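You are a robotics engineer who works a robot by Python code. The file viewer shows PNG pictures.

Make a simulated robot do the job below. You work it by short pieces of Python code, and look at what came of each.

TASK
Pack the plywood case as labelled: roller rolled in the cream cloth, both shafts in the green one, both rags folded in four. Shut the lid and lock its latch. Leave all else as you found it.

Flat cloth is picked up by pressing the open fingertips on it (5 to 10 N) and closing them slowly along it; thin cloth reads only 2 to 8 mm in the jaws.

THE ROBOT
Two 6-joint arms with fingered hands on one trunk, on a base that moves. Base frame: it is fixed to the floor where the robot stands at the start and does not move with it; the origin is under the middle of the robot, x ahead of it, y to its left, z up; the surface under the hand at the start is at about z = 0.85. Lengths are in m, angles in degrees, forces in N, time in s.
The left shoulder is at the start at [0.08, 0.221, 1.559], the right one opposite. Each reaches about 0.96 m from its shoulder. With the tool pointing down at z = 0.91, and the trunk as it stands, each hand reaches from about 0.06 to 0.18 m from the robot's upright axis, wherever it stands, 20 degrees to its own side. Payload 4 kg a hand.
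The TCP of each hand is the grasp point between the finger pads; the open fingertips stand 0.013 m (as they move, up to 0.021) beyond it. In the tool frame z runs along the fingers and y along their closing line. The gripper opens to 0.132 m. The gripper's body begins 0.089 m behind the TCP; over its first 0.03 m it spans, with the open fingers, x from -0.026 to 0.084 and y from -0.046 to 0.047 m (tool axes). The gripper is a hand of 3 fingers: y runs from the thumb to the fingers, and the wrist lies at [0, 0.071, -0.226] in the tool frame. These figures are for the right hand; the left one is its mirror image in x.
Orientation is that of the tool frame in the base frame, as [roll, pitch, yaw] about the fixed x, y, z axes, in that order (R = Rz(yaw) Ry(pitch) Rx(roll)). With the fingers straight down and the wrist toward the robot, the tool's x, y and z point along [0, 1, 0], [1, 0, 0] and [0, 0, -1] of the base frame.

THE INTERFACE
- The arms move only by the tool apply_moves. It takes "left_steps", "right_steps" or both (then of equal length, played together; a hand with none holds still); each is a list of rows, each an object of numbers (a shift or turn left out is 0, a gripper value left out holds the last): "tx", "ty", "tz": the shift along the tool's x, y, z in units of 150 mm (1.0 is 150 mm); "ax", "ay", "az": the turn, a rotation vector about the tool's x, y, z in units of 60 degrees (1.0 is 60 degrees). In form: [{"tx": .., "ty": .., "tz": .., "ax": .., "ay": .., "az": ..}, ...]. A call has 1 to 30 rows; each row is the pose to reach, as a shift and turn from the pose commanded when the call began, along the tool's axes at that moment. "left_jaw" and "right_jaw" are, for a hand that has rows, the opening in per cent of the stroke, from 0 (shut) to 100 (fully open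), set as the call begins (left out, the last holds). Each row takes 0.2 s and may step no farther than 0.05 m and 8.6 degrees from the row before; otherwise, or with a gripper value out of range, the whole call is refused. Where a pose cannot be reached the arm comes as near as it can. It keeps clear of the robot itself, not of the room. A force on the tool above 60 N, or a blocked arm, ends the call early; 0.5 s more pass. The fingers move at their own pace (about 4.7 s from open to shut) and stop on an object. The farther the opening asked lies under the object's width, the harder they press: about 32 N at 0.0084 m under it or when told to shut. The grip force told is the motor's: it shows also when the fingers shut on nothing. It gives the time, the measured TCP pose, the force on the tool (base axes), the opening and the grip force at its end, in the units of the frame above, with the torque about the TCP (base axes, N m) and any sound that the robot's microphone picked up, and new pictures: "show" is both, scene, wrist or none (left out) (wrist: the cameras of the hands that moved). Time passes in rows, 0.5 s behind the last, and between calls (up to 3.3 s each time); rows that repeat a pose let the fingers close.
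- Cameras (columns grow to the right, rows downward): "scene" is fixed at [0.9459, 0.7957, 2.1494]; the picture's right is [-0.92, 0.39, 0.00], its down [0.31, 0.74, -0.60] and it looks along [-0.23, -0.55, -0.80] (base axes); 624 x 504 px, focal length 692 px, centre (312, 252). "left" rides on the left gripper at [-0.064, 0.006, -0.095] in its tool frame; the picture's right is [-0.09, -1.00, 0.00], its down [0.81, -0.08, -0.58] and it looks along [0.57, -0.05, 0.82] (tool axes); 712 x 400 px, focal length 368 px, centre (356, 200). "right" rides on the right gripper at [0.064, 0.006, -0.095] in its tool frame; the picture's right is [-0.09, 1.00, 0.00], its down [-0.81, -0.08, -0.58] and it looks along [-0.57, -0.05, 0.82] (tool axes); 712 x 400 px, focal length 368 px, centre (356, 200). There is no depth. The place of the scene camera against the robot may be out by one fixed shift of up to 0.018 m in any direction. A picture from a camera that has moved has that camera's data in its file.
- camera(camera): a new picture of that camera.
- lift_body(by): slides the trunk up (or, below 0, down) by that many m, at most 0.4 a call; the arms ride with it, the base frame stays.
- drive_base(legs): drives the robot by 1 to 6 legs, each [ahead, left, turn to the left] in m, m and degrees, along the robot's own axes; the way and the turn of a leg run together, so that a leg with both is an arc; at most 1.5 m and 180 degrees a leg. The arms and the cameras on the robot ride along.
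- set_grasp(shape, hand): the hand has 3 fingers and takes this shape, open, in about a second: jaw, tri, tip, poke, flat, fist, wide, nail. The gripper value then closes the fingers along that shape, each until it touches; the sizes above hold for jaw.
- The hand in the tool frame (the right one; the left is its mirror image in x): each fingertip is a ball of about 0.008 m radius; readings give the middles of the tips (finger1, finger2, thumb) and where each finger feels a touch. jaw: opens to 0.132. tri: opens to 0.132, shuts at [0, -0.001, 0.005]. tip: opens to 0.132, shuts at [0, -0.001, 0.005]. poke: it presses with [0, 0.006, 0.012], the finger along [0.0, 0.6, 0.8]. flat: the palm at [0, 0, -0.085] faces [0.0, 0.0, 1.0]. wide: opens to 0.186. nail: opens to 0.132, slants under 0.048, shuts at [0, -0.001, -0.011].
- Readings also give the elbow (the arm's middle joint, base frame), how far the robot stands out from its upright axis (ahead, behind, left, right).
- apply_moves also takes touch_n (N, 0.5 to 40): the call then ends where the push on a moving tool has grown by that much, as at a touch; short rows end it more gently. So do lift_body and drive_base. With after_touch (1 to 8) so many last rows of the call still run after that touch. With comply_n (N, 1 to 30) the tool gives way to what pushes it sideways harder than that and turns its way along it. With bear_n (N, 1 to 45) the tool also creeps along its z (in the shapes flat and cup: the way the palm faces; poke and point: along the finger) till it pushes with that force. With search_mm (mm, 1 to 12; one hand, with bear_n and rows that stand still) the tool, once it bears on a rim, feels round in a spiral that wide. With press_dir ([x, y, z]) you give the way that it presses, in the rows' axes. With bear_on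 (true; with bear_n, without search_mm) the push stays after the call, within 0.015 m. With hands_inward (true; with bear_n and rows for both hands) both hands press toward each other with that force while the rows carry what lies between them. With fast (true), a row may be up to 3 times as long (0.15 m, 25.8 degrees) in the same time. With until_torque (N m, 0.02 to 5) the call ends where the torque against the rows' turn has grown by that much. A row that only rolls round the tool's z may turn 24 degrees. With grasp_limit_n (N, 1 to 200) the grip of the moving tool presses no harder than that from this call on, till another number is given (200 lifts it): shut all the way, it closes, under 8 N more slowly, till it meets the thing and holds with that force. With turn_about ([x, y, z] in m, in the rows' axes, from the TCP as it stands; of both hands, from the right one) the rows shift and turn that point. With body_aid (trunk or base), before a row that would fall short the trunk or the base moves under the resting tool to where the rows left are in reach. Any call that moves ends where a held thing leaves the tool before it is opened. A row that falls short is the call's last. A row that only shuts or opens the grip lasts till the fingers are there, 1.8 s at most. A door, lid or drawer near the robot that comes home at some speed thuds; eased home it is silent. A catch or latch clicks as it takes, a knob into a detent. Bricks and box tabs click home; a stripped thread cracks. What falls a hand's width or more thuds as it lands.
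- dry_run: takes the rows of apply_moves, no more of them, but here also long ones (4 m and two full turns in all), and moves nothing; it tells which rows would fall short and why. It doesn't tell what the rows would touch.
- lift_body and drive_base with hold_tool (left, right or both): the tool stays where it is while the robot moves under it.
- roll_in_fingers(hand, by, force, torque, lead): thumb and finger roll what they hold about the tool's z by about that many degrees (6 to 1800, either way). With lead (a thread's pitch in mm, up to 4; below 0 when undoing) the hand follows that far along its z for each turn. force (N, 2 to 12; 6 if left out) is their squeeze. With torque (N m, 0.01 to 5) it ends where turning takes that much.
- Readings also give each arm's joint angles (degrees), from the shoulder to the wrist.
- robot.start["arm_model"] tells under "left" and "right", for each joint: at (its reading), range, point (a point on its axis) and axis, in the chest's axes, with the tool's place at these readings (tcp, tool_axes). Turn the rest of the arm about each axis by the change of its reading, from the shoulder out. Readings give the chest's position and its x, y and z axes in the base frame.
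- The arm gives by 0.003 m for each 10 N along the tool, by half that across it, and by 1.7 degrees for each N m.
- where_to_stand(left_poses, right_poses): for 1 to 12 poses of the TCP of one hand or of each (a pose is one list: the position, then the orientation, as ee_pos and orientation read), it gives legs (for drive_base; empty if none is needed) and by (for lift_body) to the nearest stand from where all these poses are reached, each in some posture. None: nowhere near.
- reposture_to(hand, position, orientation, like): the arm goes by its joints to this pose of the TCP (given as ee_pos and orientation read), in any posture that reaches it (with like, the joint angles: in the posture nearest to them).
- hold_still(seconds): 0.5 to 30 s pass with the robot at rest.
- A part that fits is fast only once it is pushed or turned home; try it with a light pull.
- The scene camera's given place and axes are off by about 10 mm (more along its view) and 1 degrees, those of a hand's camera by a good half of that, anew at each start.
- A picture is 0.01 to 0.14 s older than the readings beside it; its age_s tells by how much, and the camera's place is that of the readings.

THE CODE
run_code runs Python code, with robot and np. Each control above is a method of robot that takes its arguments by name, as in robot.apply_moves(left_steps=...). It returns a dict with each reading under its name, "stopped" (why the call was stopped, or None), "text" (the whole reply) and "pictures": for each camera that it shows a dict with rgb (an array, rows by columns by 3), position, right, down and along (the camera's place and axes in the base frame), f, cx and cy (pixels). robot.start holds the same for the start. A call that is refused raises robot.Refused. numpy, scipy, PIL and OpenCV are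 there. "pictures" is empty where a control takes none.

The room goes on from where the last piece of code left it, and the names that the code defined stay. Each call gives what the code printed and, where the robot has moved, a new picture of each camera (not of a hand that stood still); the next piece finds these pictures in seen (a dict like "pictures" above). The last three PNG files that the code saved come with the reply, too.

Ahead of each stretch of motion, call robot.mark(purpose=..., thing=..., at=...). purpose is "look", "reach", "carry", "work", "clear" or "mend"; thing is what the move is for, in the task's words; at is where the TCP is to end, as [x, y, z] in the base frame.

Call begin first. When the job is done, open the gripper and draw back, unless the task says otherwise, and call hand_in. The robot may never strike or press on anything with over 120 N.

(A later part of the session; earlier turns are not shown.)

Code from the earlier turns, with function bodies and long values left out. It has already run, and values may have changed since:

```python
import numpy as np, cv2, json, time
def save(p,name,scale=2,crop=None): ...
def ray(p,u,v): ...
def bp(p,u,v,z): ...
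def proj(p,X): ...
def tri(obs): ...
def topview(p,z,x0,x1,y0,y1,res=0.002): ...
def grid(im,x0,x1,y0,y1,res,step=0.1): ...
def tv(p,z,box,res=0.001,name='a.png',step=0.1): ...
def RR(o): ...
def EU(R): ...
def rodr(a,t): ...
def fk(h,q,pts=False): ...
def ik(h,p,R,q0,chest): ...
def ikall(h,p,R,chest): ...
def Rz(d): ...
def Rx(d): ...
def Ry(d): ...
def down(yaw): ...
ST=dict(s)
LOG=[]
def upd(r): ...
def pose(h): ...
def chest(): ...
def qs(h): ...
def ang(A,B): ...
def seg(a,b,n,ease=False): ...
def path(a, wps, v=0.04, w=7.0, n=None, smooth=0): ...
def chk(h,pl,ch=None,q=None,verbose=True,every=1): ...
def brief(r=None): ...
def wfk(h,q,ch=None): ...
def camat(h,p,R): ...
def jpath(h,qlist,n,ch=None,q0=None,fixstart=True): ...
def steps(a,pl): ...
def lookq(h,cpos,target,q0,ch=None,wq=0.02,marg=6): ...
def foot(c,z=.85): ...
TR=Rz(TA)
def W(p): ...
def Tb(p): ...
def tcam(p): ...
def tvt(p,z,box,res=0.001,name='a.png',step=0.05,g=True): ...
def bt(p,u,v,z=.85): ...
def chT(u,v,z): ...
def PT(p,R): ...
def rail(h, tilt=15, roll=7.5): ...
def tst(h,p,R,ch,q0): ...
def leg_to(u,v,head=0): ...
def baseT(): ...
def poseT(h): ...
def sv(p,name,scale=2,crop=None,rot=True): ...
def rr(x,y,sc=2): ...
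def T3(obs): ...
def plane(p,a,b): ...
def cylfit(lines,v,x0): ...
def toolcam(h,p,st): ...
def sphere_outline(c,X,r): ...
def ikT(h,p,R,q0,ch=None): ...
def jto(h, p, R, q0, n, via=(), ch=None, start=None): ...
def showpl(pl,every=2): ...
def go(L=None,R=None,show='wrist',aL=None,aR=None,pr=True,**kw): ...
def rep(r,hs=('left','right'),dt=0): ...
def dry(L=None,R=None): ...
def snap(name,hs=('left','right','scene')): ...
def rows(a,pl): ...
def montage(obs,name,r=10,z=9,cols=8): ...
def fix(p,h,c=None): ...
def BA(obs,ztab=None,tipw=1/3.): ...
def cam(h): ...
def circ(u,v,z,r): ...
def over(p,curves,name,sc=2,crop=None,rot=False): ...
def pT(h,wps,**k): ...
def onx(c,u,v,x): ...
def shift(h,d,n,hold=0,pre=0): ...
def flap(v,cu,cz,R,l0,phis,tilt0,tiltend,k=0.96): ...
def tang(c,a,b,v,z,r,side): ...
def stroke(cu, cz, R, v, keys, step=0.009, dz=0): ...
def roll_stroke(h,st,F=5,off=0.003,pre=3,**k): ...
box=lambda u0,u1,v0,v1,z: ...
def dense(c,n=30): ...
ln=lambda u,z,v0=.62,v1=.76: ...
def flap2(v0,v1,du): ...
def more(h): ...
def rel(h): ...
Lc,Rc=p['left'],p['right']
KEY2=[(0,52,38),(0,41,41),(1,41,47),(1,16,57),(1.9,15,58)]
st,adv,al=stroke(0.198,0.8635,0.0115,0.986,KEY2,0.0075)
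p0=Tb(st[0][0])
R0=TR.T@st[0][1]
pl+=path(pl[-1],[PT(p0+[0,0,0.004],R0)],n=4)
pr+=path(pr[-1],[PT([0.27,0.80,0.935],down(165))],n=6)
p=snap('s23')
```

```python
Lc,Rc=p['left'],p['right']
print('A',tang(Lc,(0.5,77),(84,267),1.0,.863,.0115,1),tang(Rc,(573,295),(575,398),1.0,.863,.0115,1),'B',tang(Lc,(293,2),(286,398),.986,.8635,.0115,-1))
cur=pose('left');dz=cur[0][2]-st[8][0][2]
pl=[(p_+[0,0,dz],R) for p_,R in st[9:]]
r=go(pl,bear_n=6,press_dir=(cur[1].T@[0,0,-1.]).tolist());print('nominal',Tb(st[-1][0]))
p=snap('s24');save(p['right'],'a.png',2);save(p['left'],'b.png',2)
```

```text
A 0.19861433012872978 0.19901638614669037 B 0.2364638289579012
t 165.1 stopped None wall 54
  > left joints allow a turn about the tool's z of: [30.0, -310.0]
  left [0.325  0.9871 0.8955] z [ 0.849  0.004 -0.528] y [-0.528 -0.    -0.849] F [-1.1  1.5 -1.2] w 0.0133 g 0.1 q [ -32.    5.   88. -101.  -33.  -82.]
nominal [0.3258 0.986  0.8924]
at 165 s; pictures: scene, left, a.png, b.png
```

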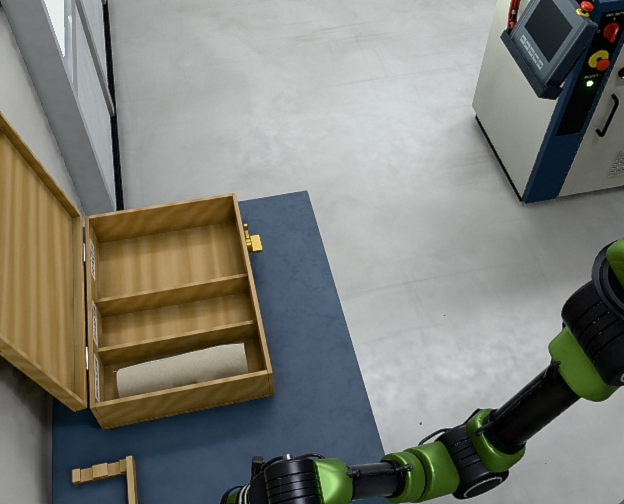

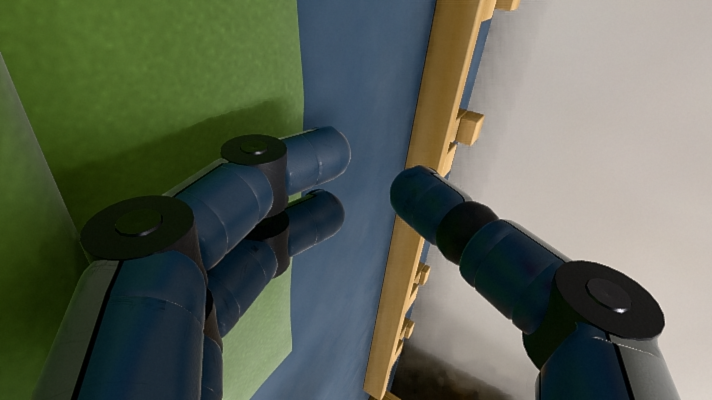

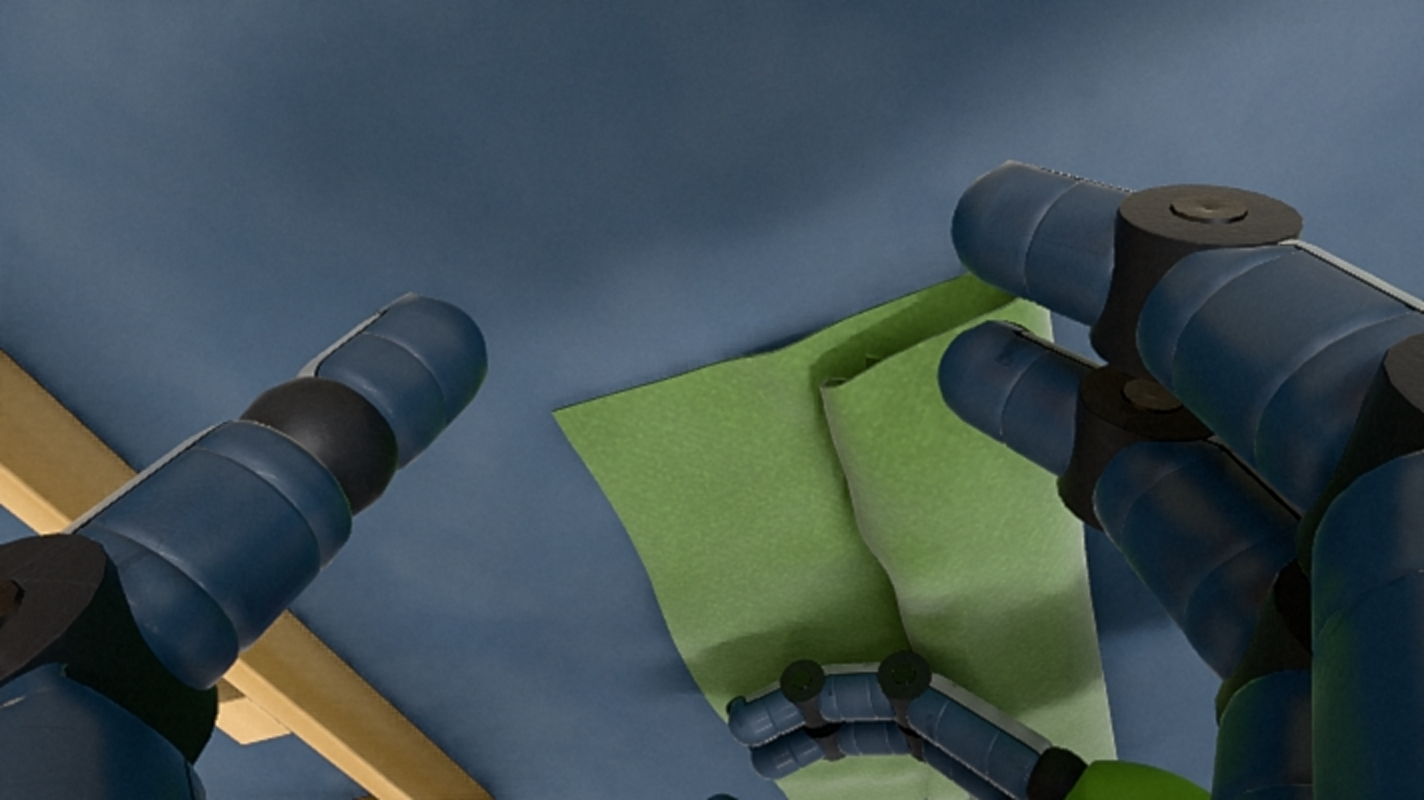

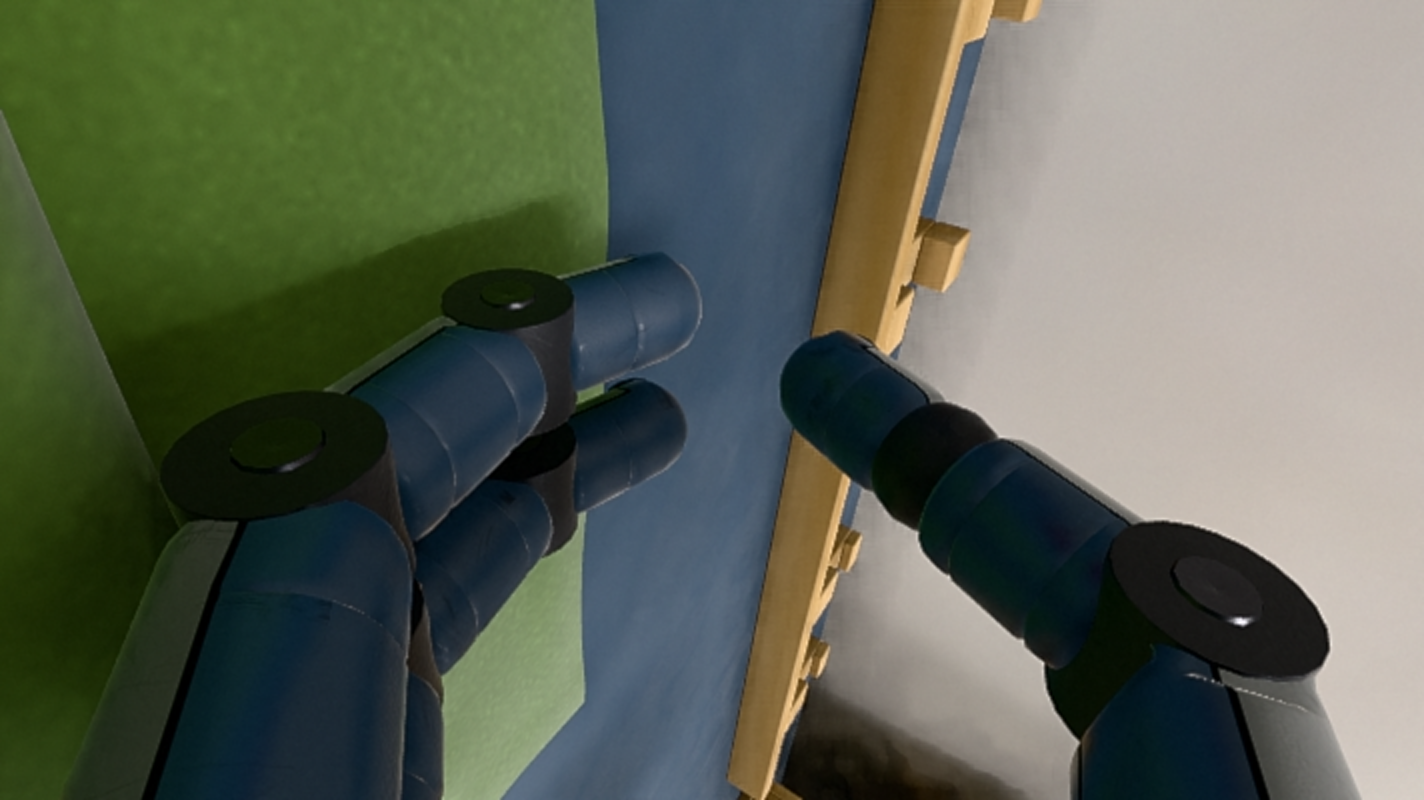

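```python
Lc,Rc=p['left'],p['right']
print('back',[round(tang(Rc,(542,262),(557,375),v,.863,.0115,1),4) for v in(.92,.98,1.02)])
for z in(.86,.875,.885): print(z,'front R',bt(Rc,411,193,z),bt(Rc,432,270,z),bt(Rc,453,320,z),'front L',bt(Lc,0.5,55,z),bt(Lc,80,238,z))
print('far',bt(Rc,277,206,.852))
tvt(Rc,.865,(0.12,0.38,0.82,1.1),0.0004,'a.png',0.02)
save(Rc,'b.png',6,(380,120,600,400))
print(LOG[-1]['text'])
```

```text
back [np.float64(0.2143), np.float64(0.2138), np.float64(0.2135)]
0.86 front R [0.262  0.8626 0.86  ] [0.2656 0.923  0.86  ] [0.2639 0.9765 0.86  ] front L [0.2639 1.0323 0.86  ] [0.2636 0.9951 0.86  ]
0.875 front R [0.2608 0.8521 0.875 ] [0.2641 0.9069 0.875 ] [0.2625 0.9554 0.875 ] front L [0.2595 1.036  0.875 ] [0.2592 1.0061 0.875 ]
0.885 front R [0.2601 0.8451 0.885 ] [0.2631 0.8961 0.885 ] [0.2617 0.9413 0.885 ] front L [0.2565 1.0385 0.885 ] [0.2563 1.0134 0.885 ]
far [0.3366 0.85   0.852 ]
t: 165.1
left_ee_pos: [0.9838, 0.6469, 0.8955]
left_orientation: [-121.9, 0.1, -100.0]
left_ft_force: [-0.8, 1.7, -1.2]
left_moment: [-0.16, -0.16, -0.18]
left_gripper_width: 0.0133
left_finger_force: 0.1
left_shape: jaw
left_fingertips: [[-0.012, 0.0146, 0.0047], [0.0119, 0.015, 0.0051], [-0.0002, -0.0149, 0.0036]]
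left_joint angles: [-31.6, 4.7, 0.0, 87.9, -101.2, -32.8, -82.0]
left_elbow: [0.503, 0.919, 0.978]
right_ee_pos: [0.8953, 0.4721, 0.935]
right_orientation: [179.8, -0.1, -115.2]
right_ft_force: [0.0, -0.3, -0.7]
right_moment: [0.04, 0.0, 0.0]
right_gripper_width: 0.0651
right_finger_force: 0.1
right_shape: jaw
right_fingertips: [[0.0124, 0.0413, 0.0047], [-0.0108, 0.0401, 0.0056], [-0.0001, -0.0417, 0.0045]]
right_joint angles: [-7.3, 18.4, 0.0, 105.0, -13.8, -85.8, -162.0]
right_elbow: [0.524, 0.522, 1.005]
left joints allow a turn about the tool's z of: [30.0, -310.0]
trunk travel left (down, up): [-0.602, 0.238]
robot x, y, heading: [0.3318, 0.7621, -10.8]
stands out: [0.68, 0.29, 0.32, 0.3]
chest position: [0.3353, 0.7618, 1.349]
chest axes: [[0.9824, -0.187, -0.0023], [0.187, 0.9824, 0.0003], [0.0022, -0.0008, 1.0]]
at 165 s; pictures: a.png, b.png
```

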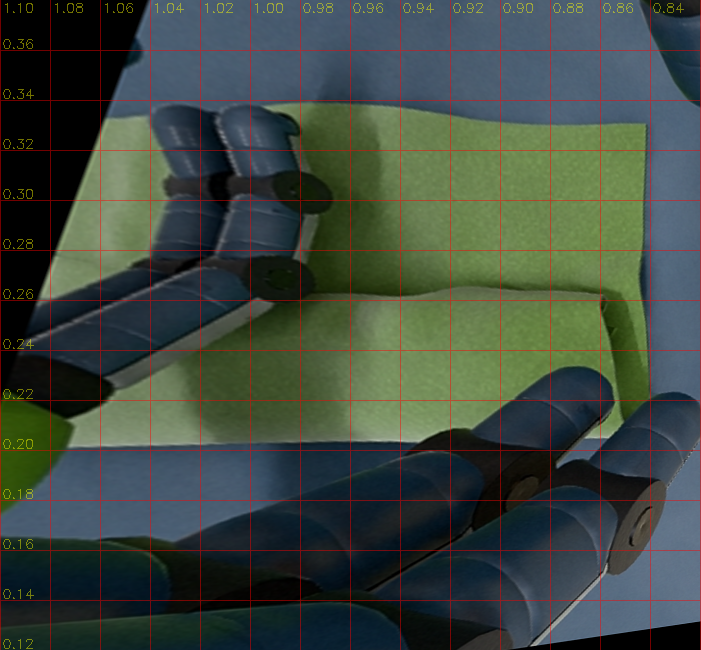

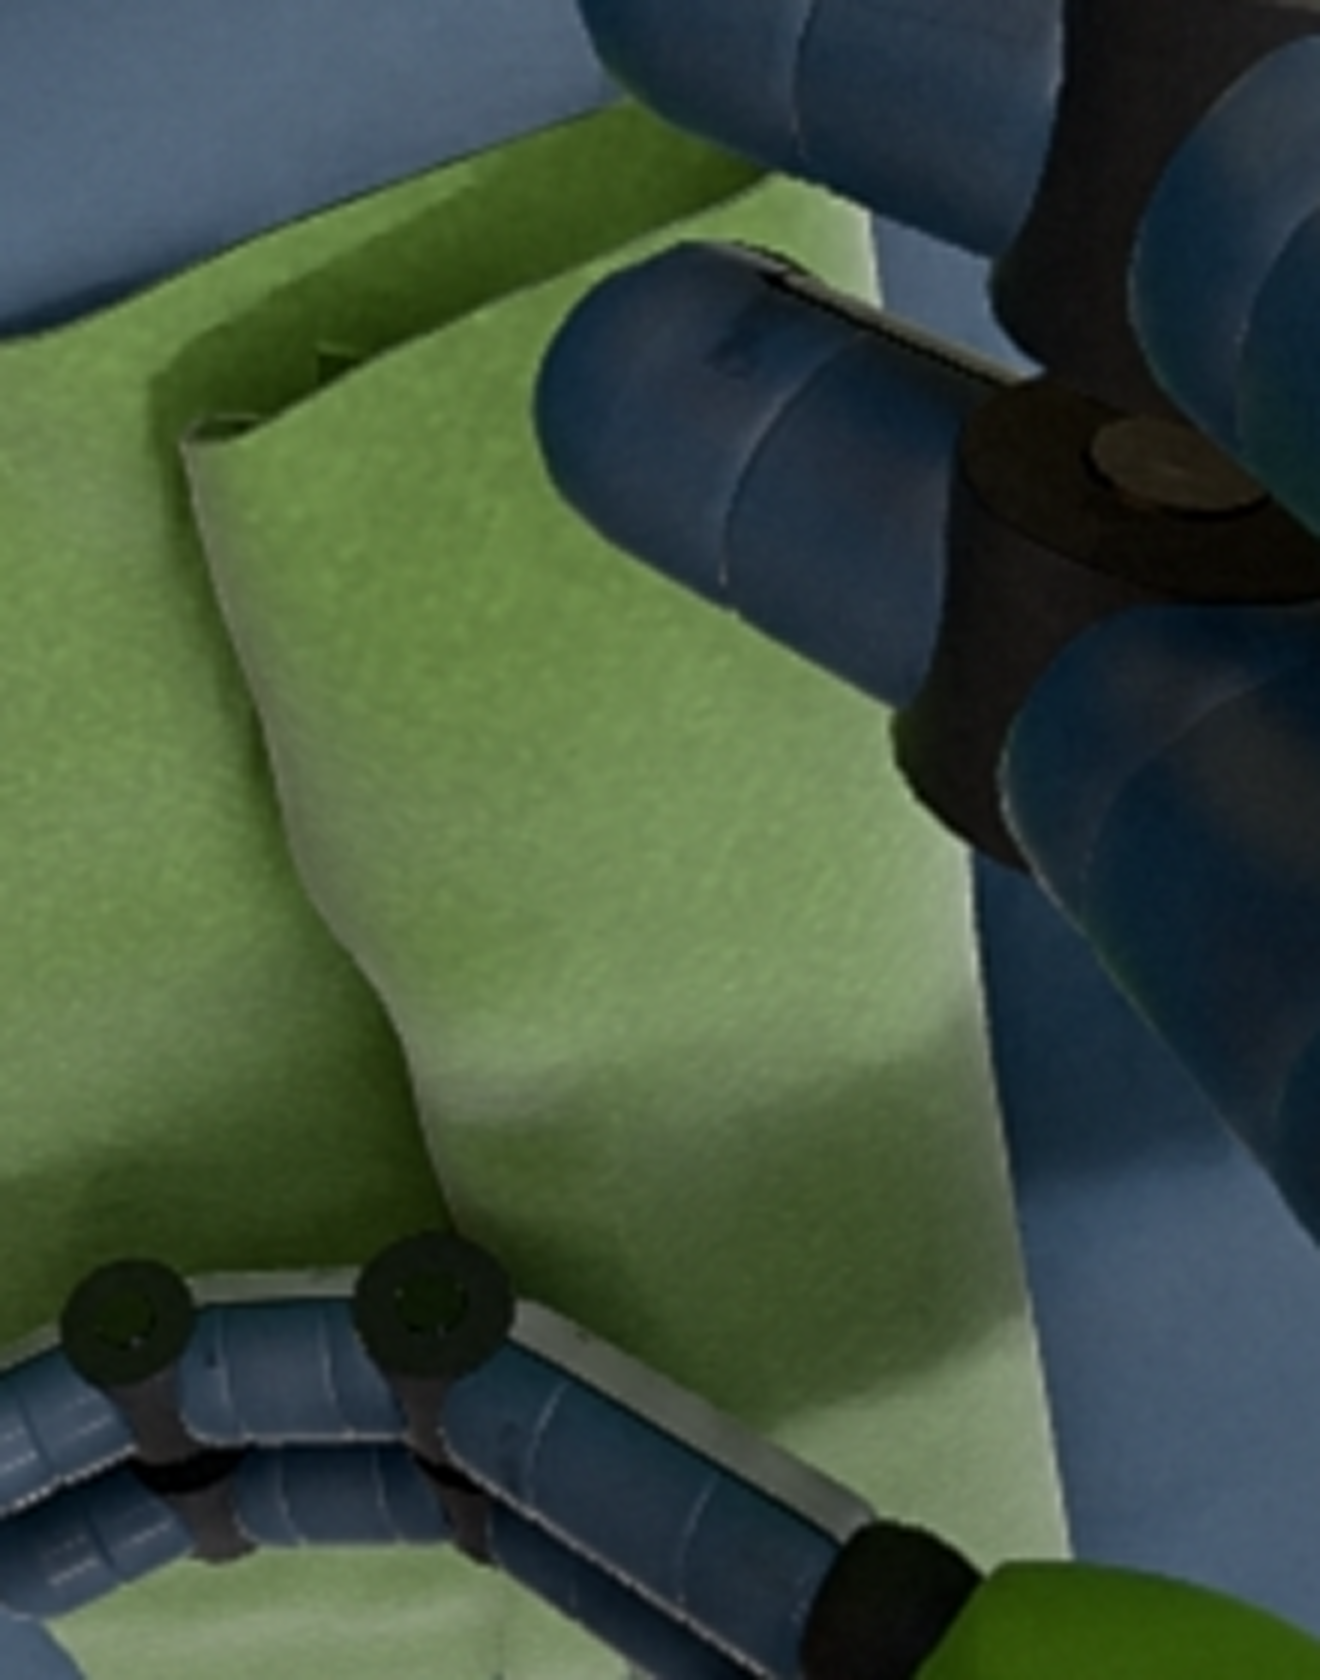

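```python
KEY3=[(0.1,41,45),(1,41,48),(1,16,61),(1.45,15,62)]
st,adv,al=stroke(0.234,0.8655,0.0115,0.986,KEY3,0.007);print(len(st),adv,al.round())
p0=Tb(st[0][0]);R0=TR.T@st[0][1];p,R=poseT('left')
pl=pT('left',[(p+[0.0,0,0.02],R)],n=2)
pl+=path(pl[-1],[PT(p0+[0.006,0,0.02],R0)],n=4)
pl+=path(pl[-1],[PT(p0+[0,0,0.006],R0)],n=2)
chk('left',pl+st)
robot.mark(purpose='work',thing='shafts in the green cloth',at=st[-1][0].tolist())
if dry(pl):
    r=go(pl,show=None);p=snap('s25')
    cv=[circ(u,v,.864,.0115) for u in(.214,.234) for v in(.89,.986,1.05)]
    over(p['left'],cv,'a.png');over(p['right'],cv,'b.png')
```

```text
15 0.04265476112070057 [ 4.  4.  3.  3.  2.  2.  1.  4.  8. 13. 13. 13. 13. 13. 13.]
left n 23 bad [] qend [ -32.    5.   86. -111.  -34.  -73.] min [ -36.   -2.   86. -111.  -41. -120.] max [-31.   5. 107. -63. -32. -73.]
t 167.4 stopped None wall 15
  > left joints allow a turn about the tool's z of: [20.0, -130.0]
  left [0.2447 0.9864 0.9049] z [ 0.71   0.004 -0.705] y [-0.705 -0.004 -0.71 ] F [-0.4  1.5 -0.6] w 0.0133 g 0.0 q [ -37.   -3.  106.  -67.  -42. -116.]
at 168 s; pictures: scene, left, a.png, b.png
```

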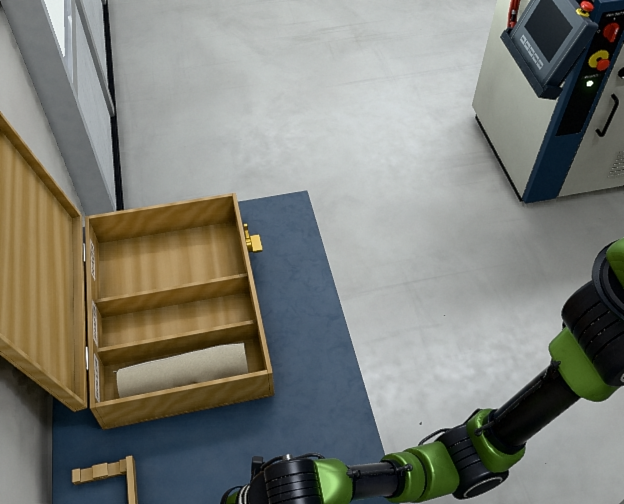

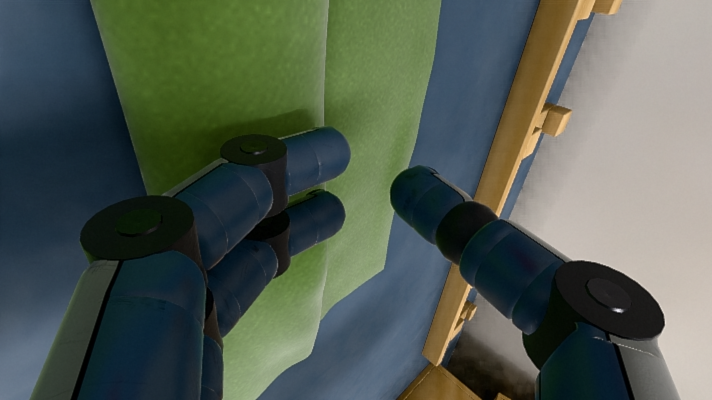

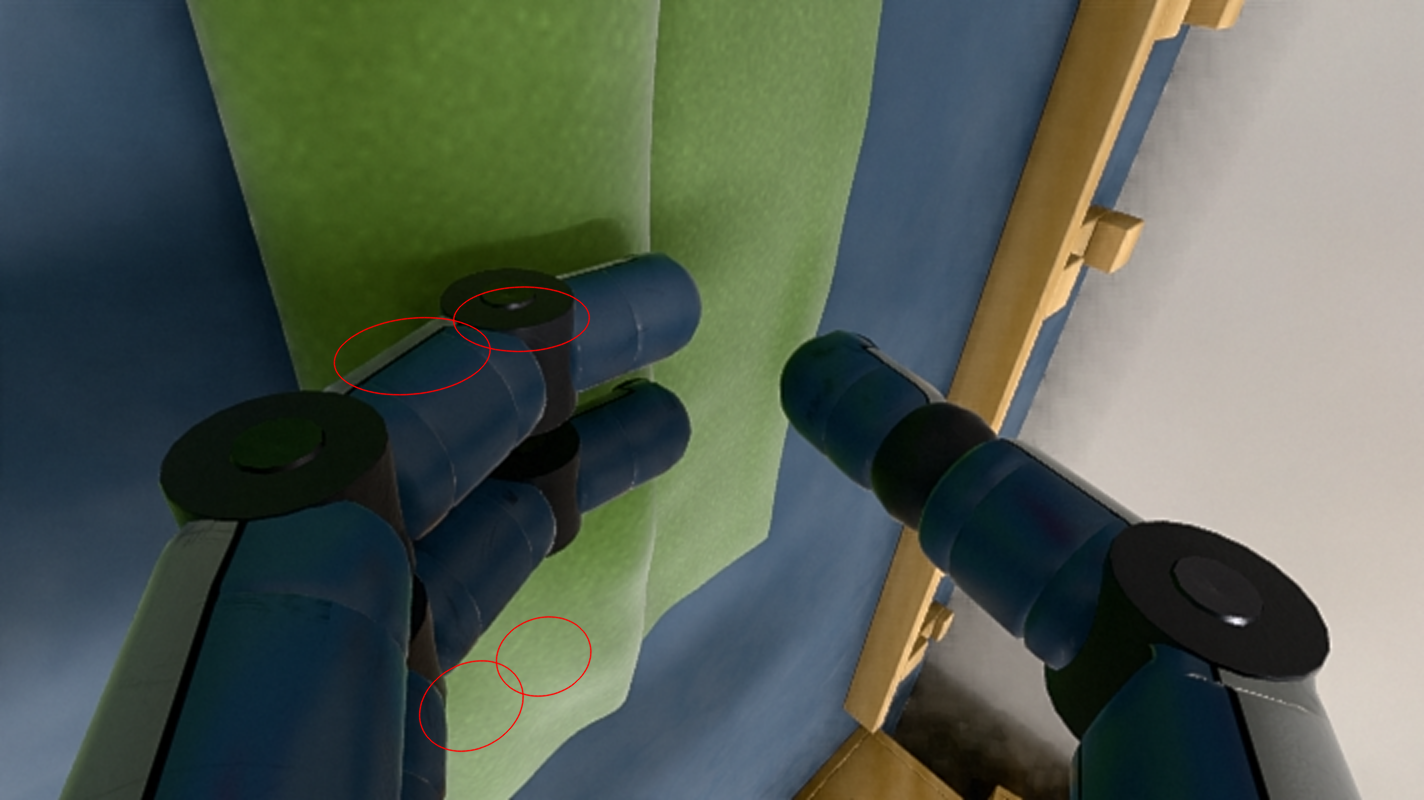

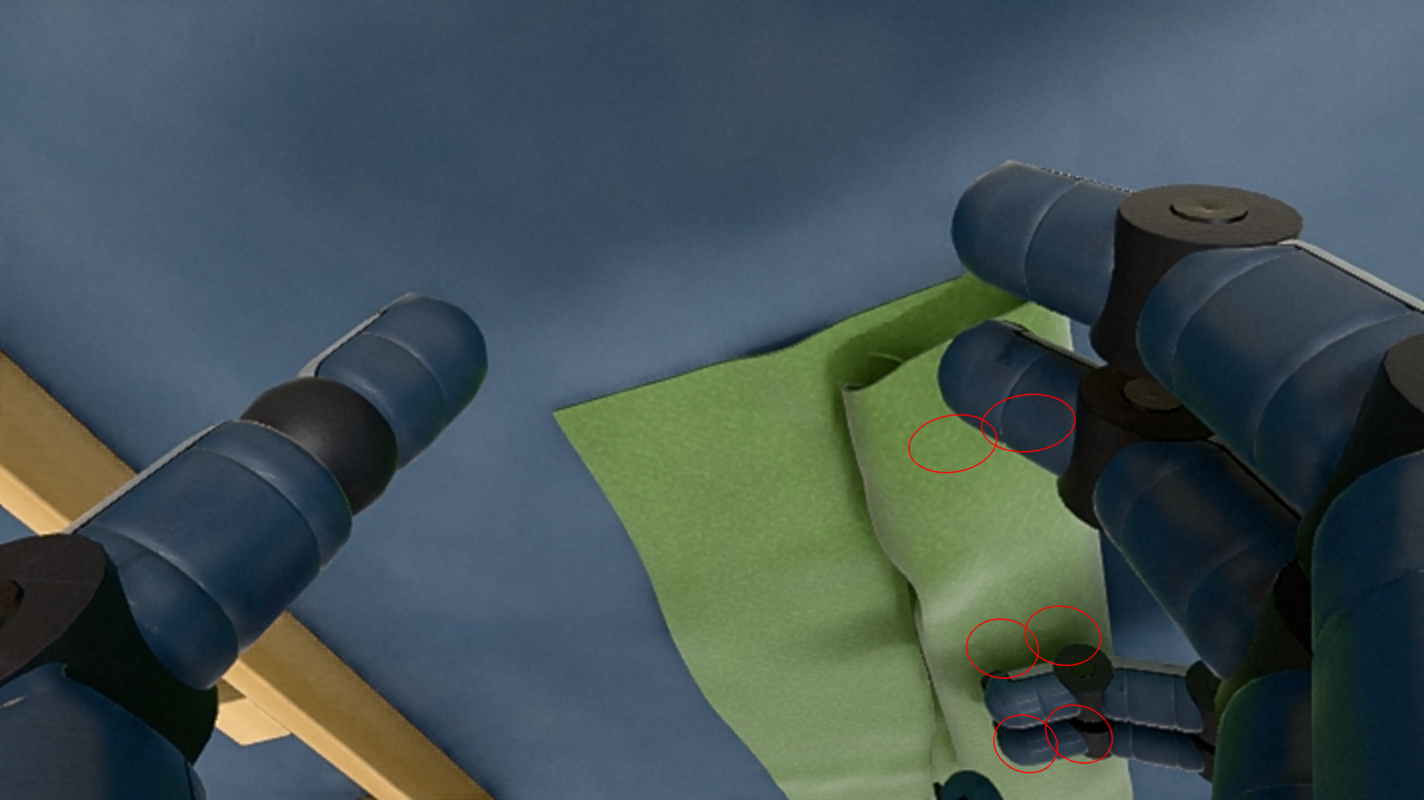

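```python
Lc,Rc=p['left'],p['right']
print('A',tang(Lc,(94,2),(149,193),1.0,.863,.0115,1),tang(Rc,(551,270),(565,398),1.0,.863,.0115,1))
KEY3=[(0.05,41,48),(1,41,50),(1,16,62),(1.6,15,63)]
st,adv,al=stroke(0.229,0.8645,0.0115,0.986,KEY3,0.006);print(len(st),adv,al.round(),Tb(st[0][0]))
off=pose('left')[0][2]-st[0][0][2]-0.003;print(off)
r=roll_stroke('left',st,F=11,off=off,pre=3)
p=snap('s26');Lc,Rc=p['left'],p['right'];save(Rc,'a.png',2);print(ST['left_fingertips'])
```

```text
A 0.20863023637684203 0.20976714855808498
19 0.04961563862099371 [ 1.  1.  0.  0. -0. -0. -1. -1.  1.  5.  9. 12. 12. 12. 12. 12. 12. 12. 12.] [0.2366 0.986  0.8982]
0.0037240158786643355
t 172.4 stopped None wall 73
  > left_touch: [-, [0.0127, 0.0454, -0.022], -]
  > left joints allow a turn about the tool's z of: [40.0, -310.0]
  left [0.3268 0.9843 0.9027] z [ 0.889 -0.006 -0.459] y [-0.459  0.003 -0.889] F [-0.7  1.4  4.4] w 0.0136 g 0.1 q [ -32.    5.   86. -112.  -34.  -71.]
nominal end [0.3287 0.986  0.9007]
[[-0.012, 0.0146, 0.0047], [0.0118, 0.0153, 0.0053], [-0.0002, -0.0149, 0.0036]]
at 172 s; pictures: scene, left, a.png
```

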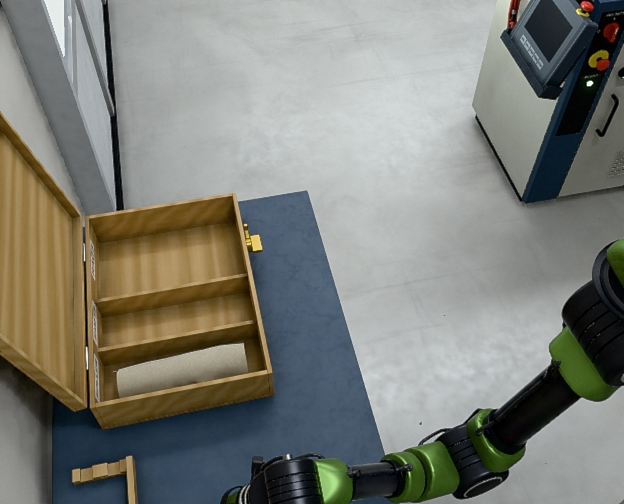

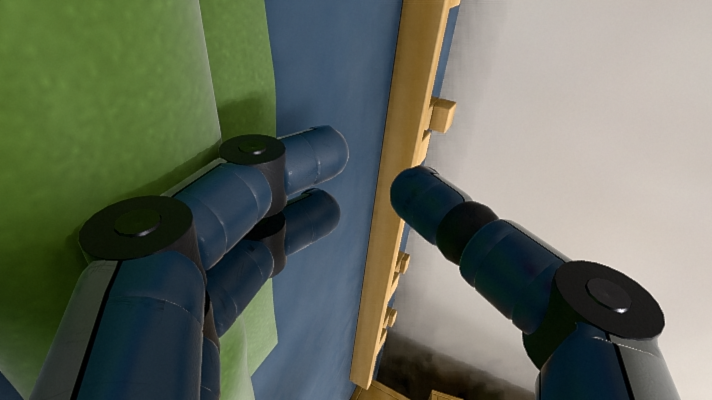

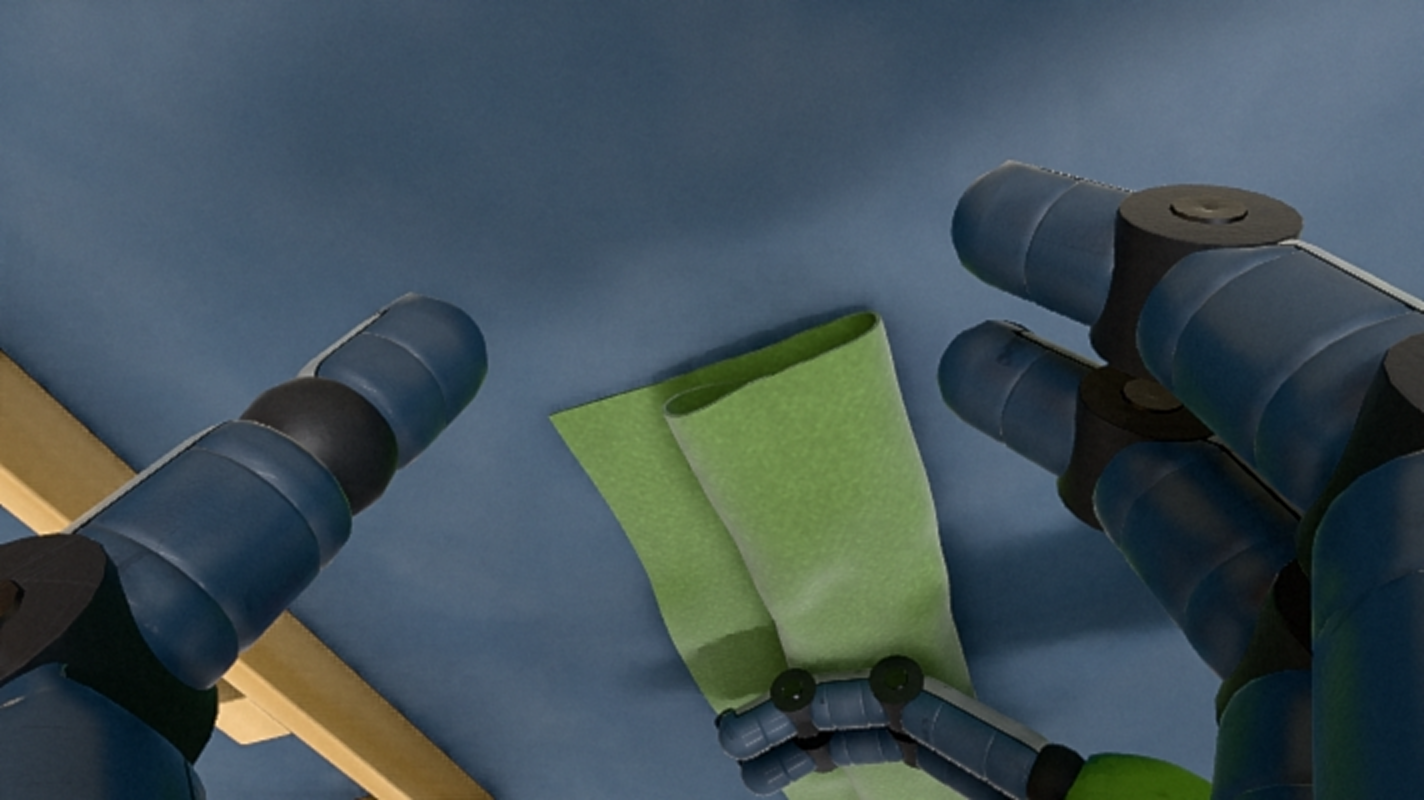

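```python
print('A',tang(Rc,(470,270),(487,345),1.0,.863,.0115,1),'front',bt(Rc,375,285,.862),bt(Rc,393,332,.862))
def back_to(cu,cz=0.8645,keys=None):
    st,adv,al=stroke(cu,cz,0.0115,0.986,keys or KEY3,0.006)
    p0=Tb(st[0][0]);R0=TR.T@st[0][1];p,R=poseT('left')
    pl=pT('left',[(p+[0.0,0,0.005],R)],n=1);pl+=path(pl[-1],[PT(p+[0.0,0,0.02],R)],n=1)
    pl+=path(pl[-1],[PT(p0+[0.004,0,0.02],R0)],n=3)
    pl+=path(pl[-1],[PT(p0+[0,0,0.007],R0)],n=2)
    return st,pl
st,pl=back_to(0.282)
if dry(pl):
    r=go(pl,show=None);p=snap('s27');Lc,Rc=p['left'],p['right']
    cv=[circ(u,v,.864,.0115) for u in(.257,.284) for v in(.89,.986,1.05)]
    over(p['right'],cv,'b.png')
```

```text
A 0.25780653836945266 front [0.3026 0.9213 0.862 ] [0.3066 0.9722 0.862 ]
t 174.4 stopped None wall 23
  > left joints allow a turn about the tool's z of: [20.0, -310.0]
  left [0.2896 0.9868 0.9027] z [ 0.745  0.005 -0.667] y [-0.667 -0.002 -0.745] F [-0.9  1.9 -0.8] w 0.013 g 0.1 q [ -33.    2.   99.  -72.  -36. -111.]
at 175 s; pictures: scene, left, b.png
```

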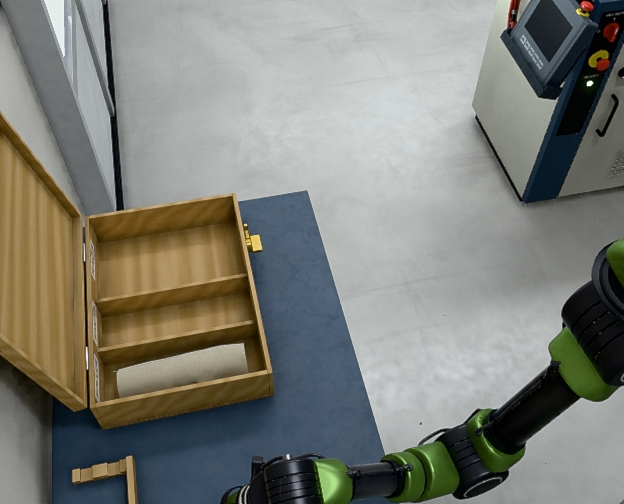

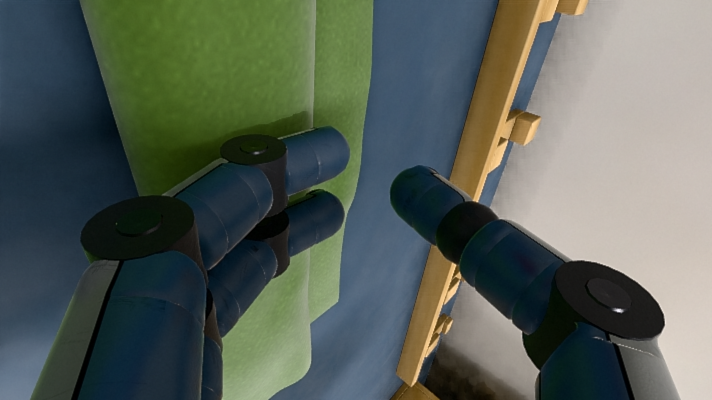

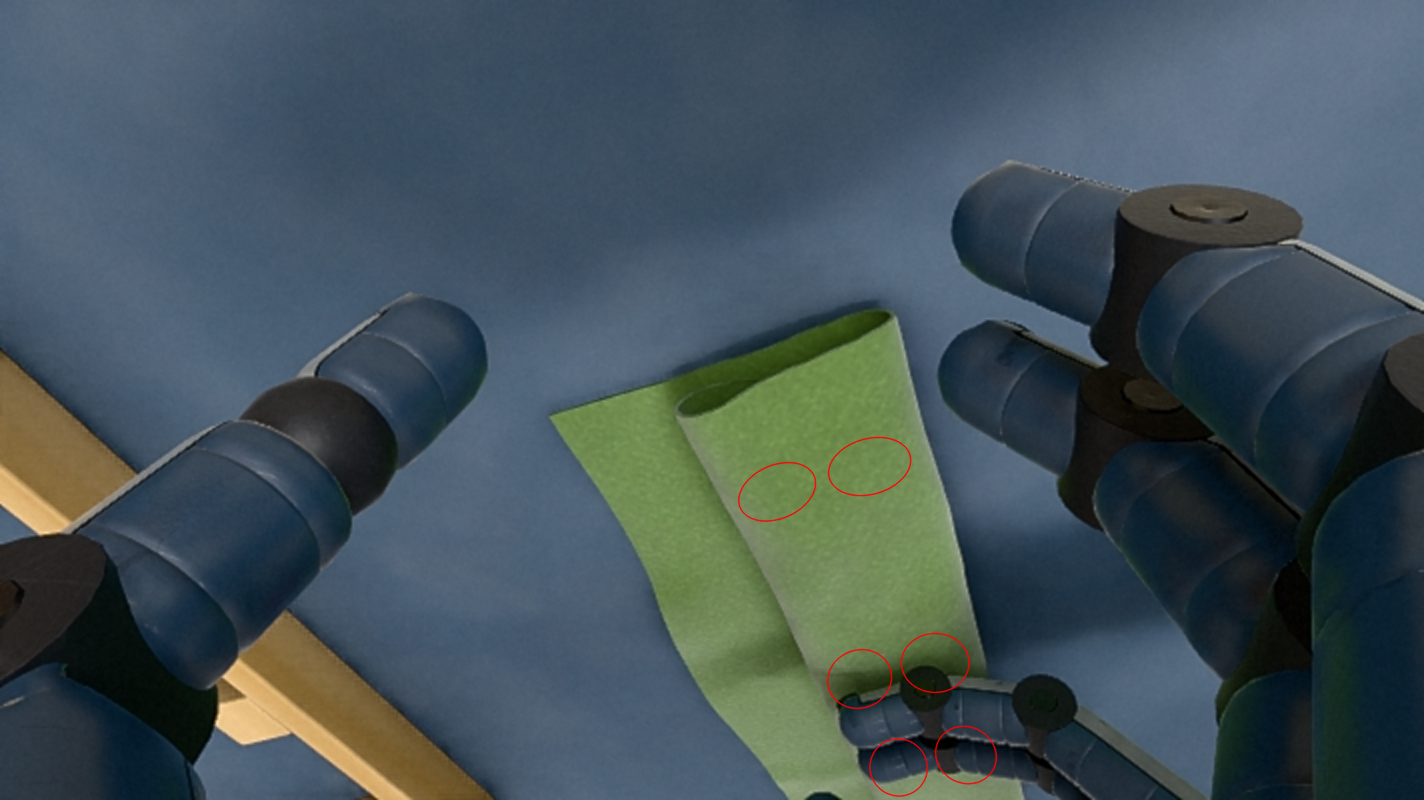

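```python
off=pose('left')[0][2]-st[0][0][2]-0.003
robot.mark(purpose='work',thing='shafts in the green cloth',at=st[-1][0].tolist())
r=roll_stroke('left',st,F=11,off=off,pre=3)
p=snap('s28');Lc,Rc=p['left'],p['right'];save(Rc,'a.png',2)
```

```text
t 179.3 stopped None wall 78
  > left joints allow a turn about the tool's z of: [30.0, -310.0]
  left [0.38   0.9853 0.9034] z [ 0.889 -0.006 -0.457] y [-0.457 -0.001 -0.889] F [-1.1  1.6  8.2] w 0.0139 g 0.2 q [ -28.   12.   77. -118.  -32.  -65.]
nominal end [0.3817 0.986  0.9007]
at 179 s; pictures: scene, left, a.png
```

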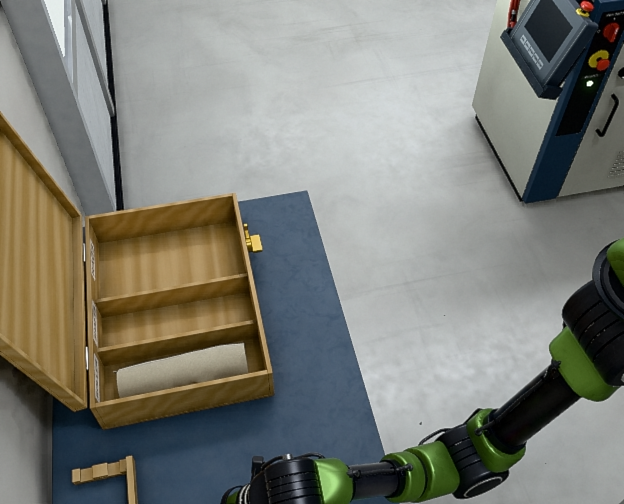

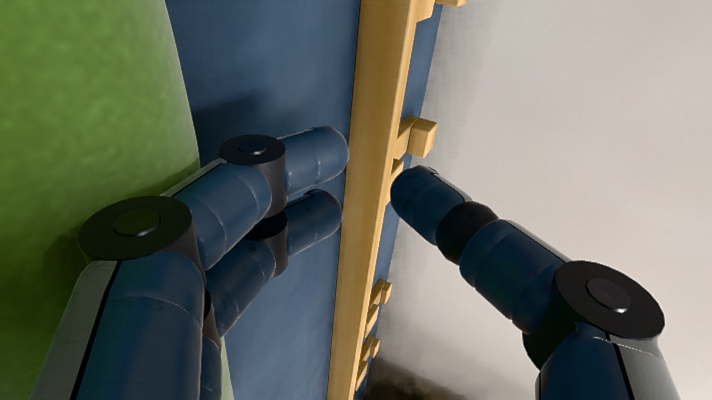

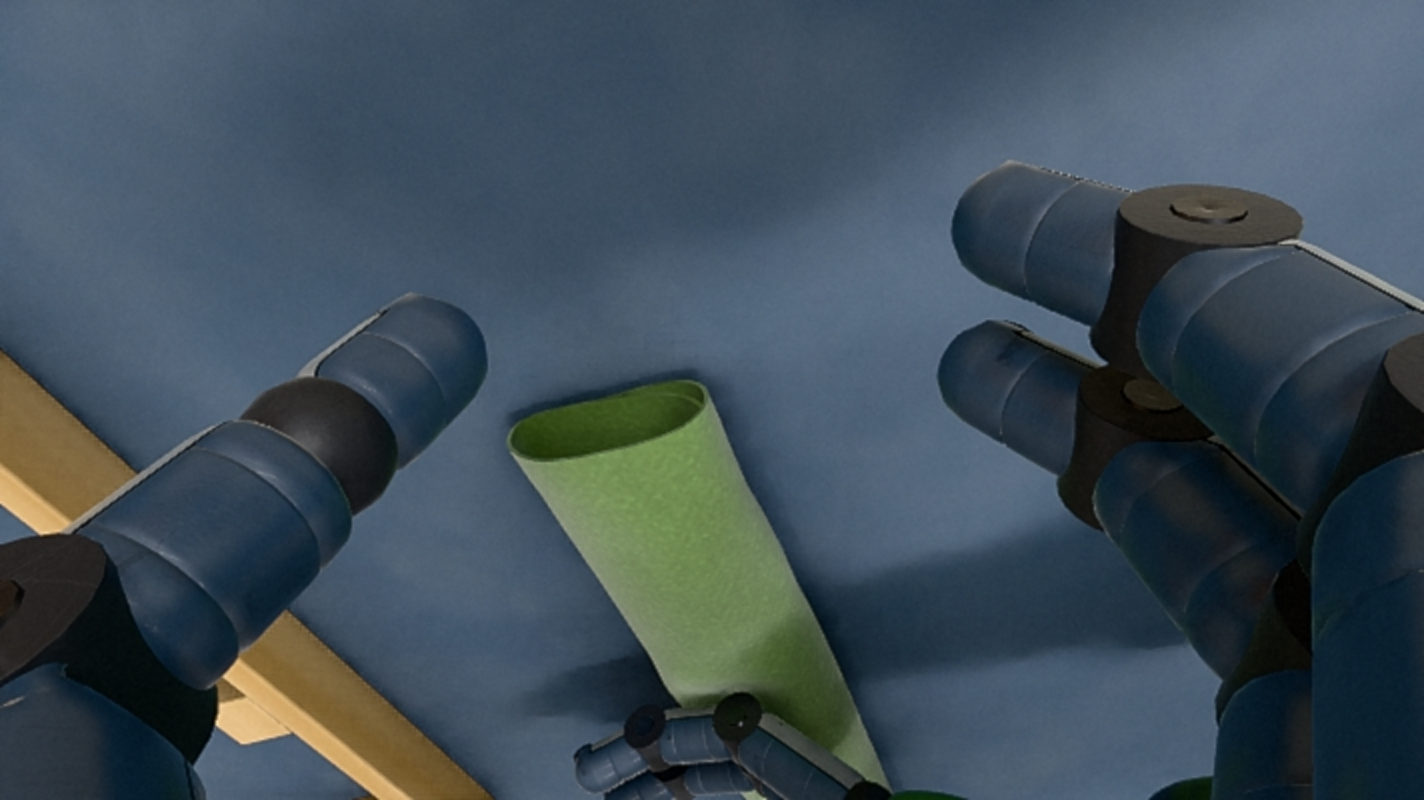

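```python
print('A',tang(Rc,(395,280),(443,392),1.0,.8635,.012,1),'B',tang(Rc,(280,265),(335,348),.95,.8635,.012,-1))
KEY4=[(0.05,41,48),(1,41,50),(1,16,62),(1.45,15,63)]
st,pl=back_to(0.329,0.865,KEY4)
if dry(pl):
    r=go(pl,show=None);Rc=cam('right')
    over(Rc,[circ(u,v,.864,.012) for u in(.302,.329) for v in(.89,.986,1.05)],'b.png')
```

```text
A 0.30256450556762604 B 0.3371031525484814
t 181.3 stopped None wall 17
  > left joints allow a turn about the tool's z of: [20.0, -320.0]
  left [0.3365 0.9861 0.9018] z [ 0.748  0.003 -0.664] y [-0.664 -0.005 -0.748] F [-0.9  1.8 -0.8] w 0.0136 g 0.1 q [ -30.    8.   91.  -72.  -32. -109.]
at 181 s; pictures: scene, left, b.png
```

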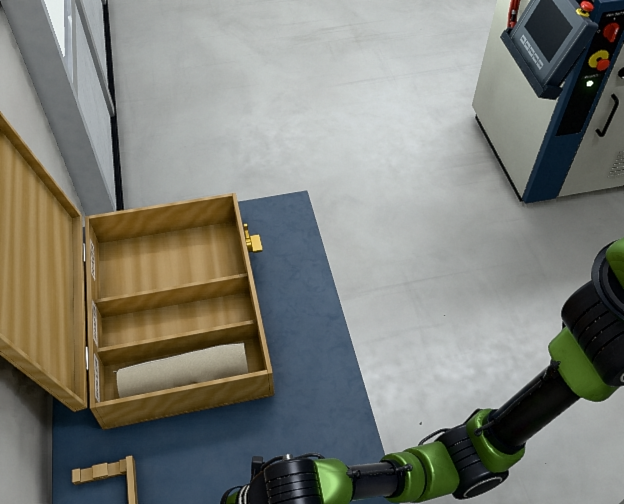

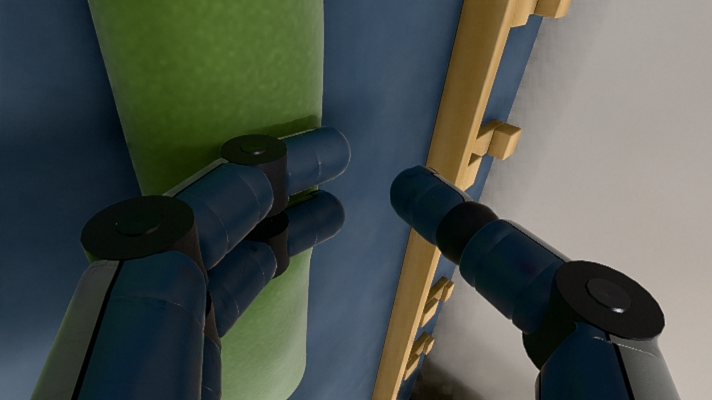

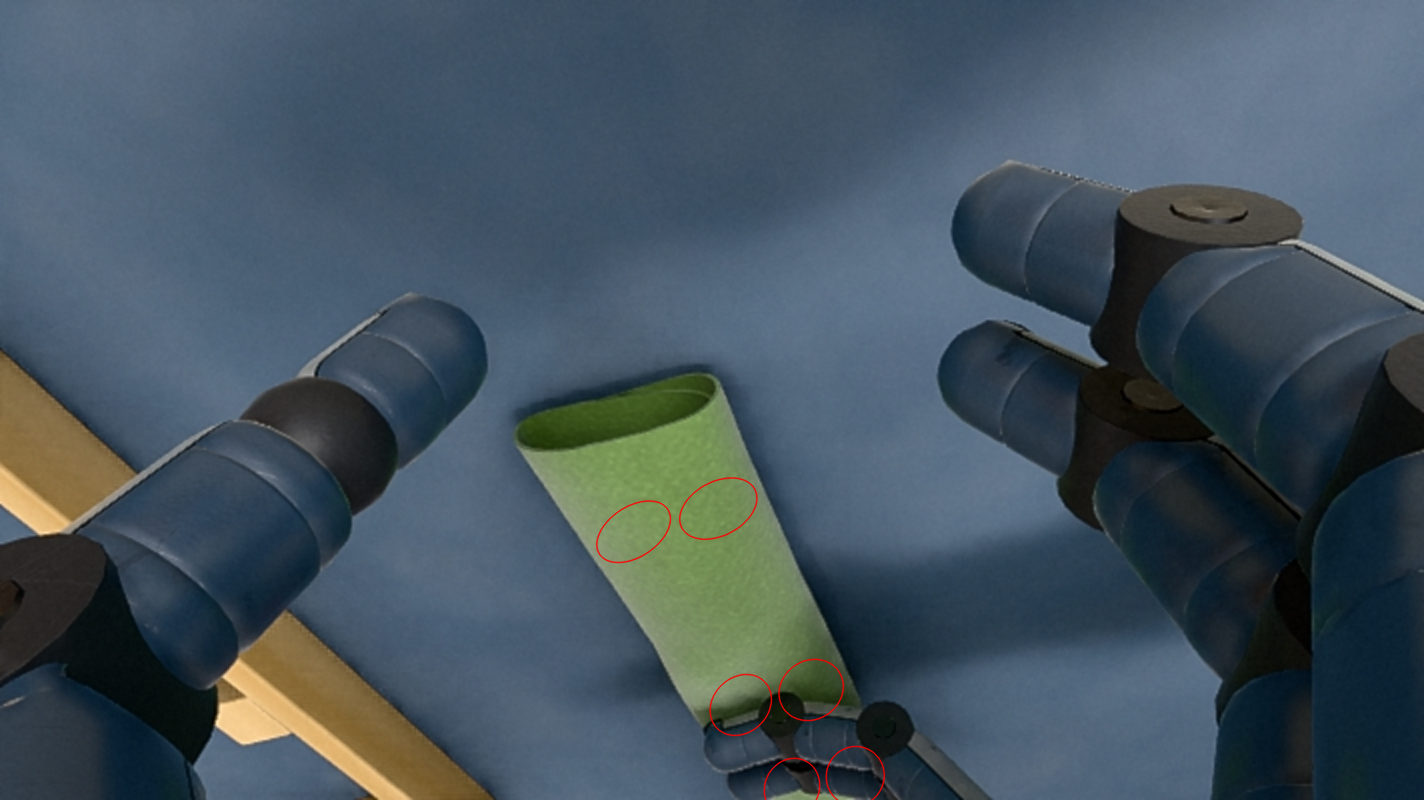

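```python
off=pose('left')[0][2]-st[0][0][2]-0.002
robot.mark(purpose='work',thing='shafts in the green cloth',at=st[-1][0].tolist())
r=roll_stroke('left',st,F=10,off=off,pre=3)
p=snap('s29');Lc,Rc=p['left'],p['right'];save(Rc,'a.png',2)
```

```text
t 185.7 stopped None wall 62
  > left joints allow a turn about the tool's z of: [30.0, -300.0]
  left [0.4168 0.9853 0.902 ] z [ 0.887  0.002 -0.462] y [-0.462  0.003 -0.887] F [-2.9  1.4  6. ] w 0.0139 g 0.1 q [ -26.   18.   69. -122.  -31.  -61.]
nominal end [0.418  0.986  0.9022]
at 186 s; pictures: scene, left, a.png
```

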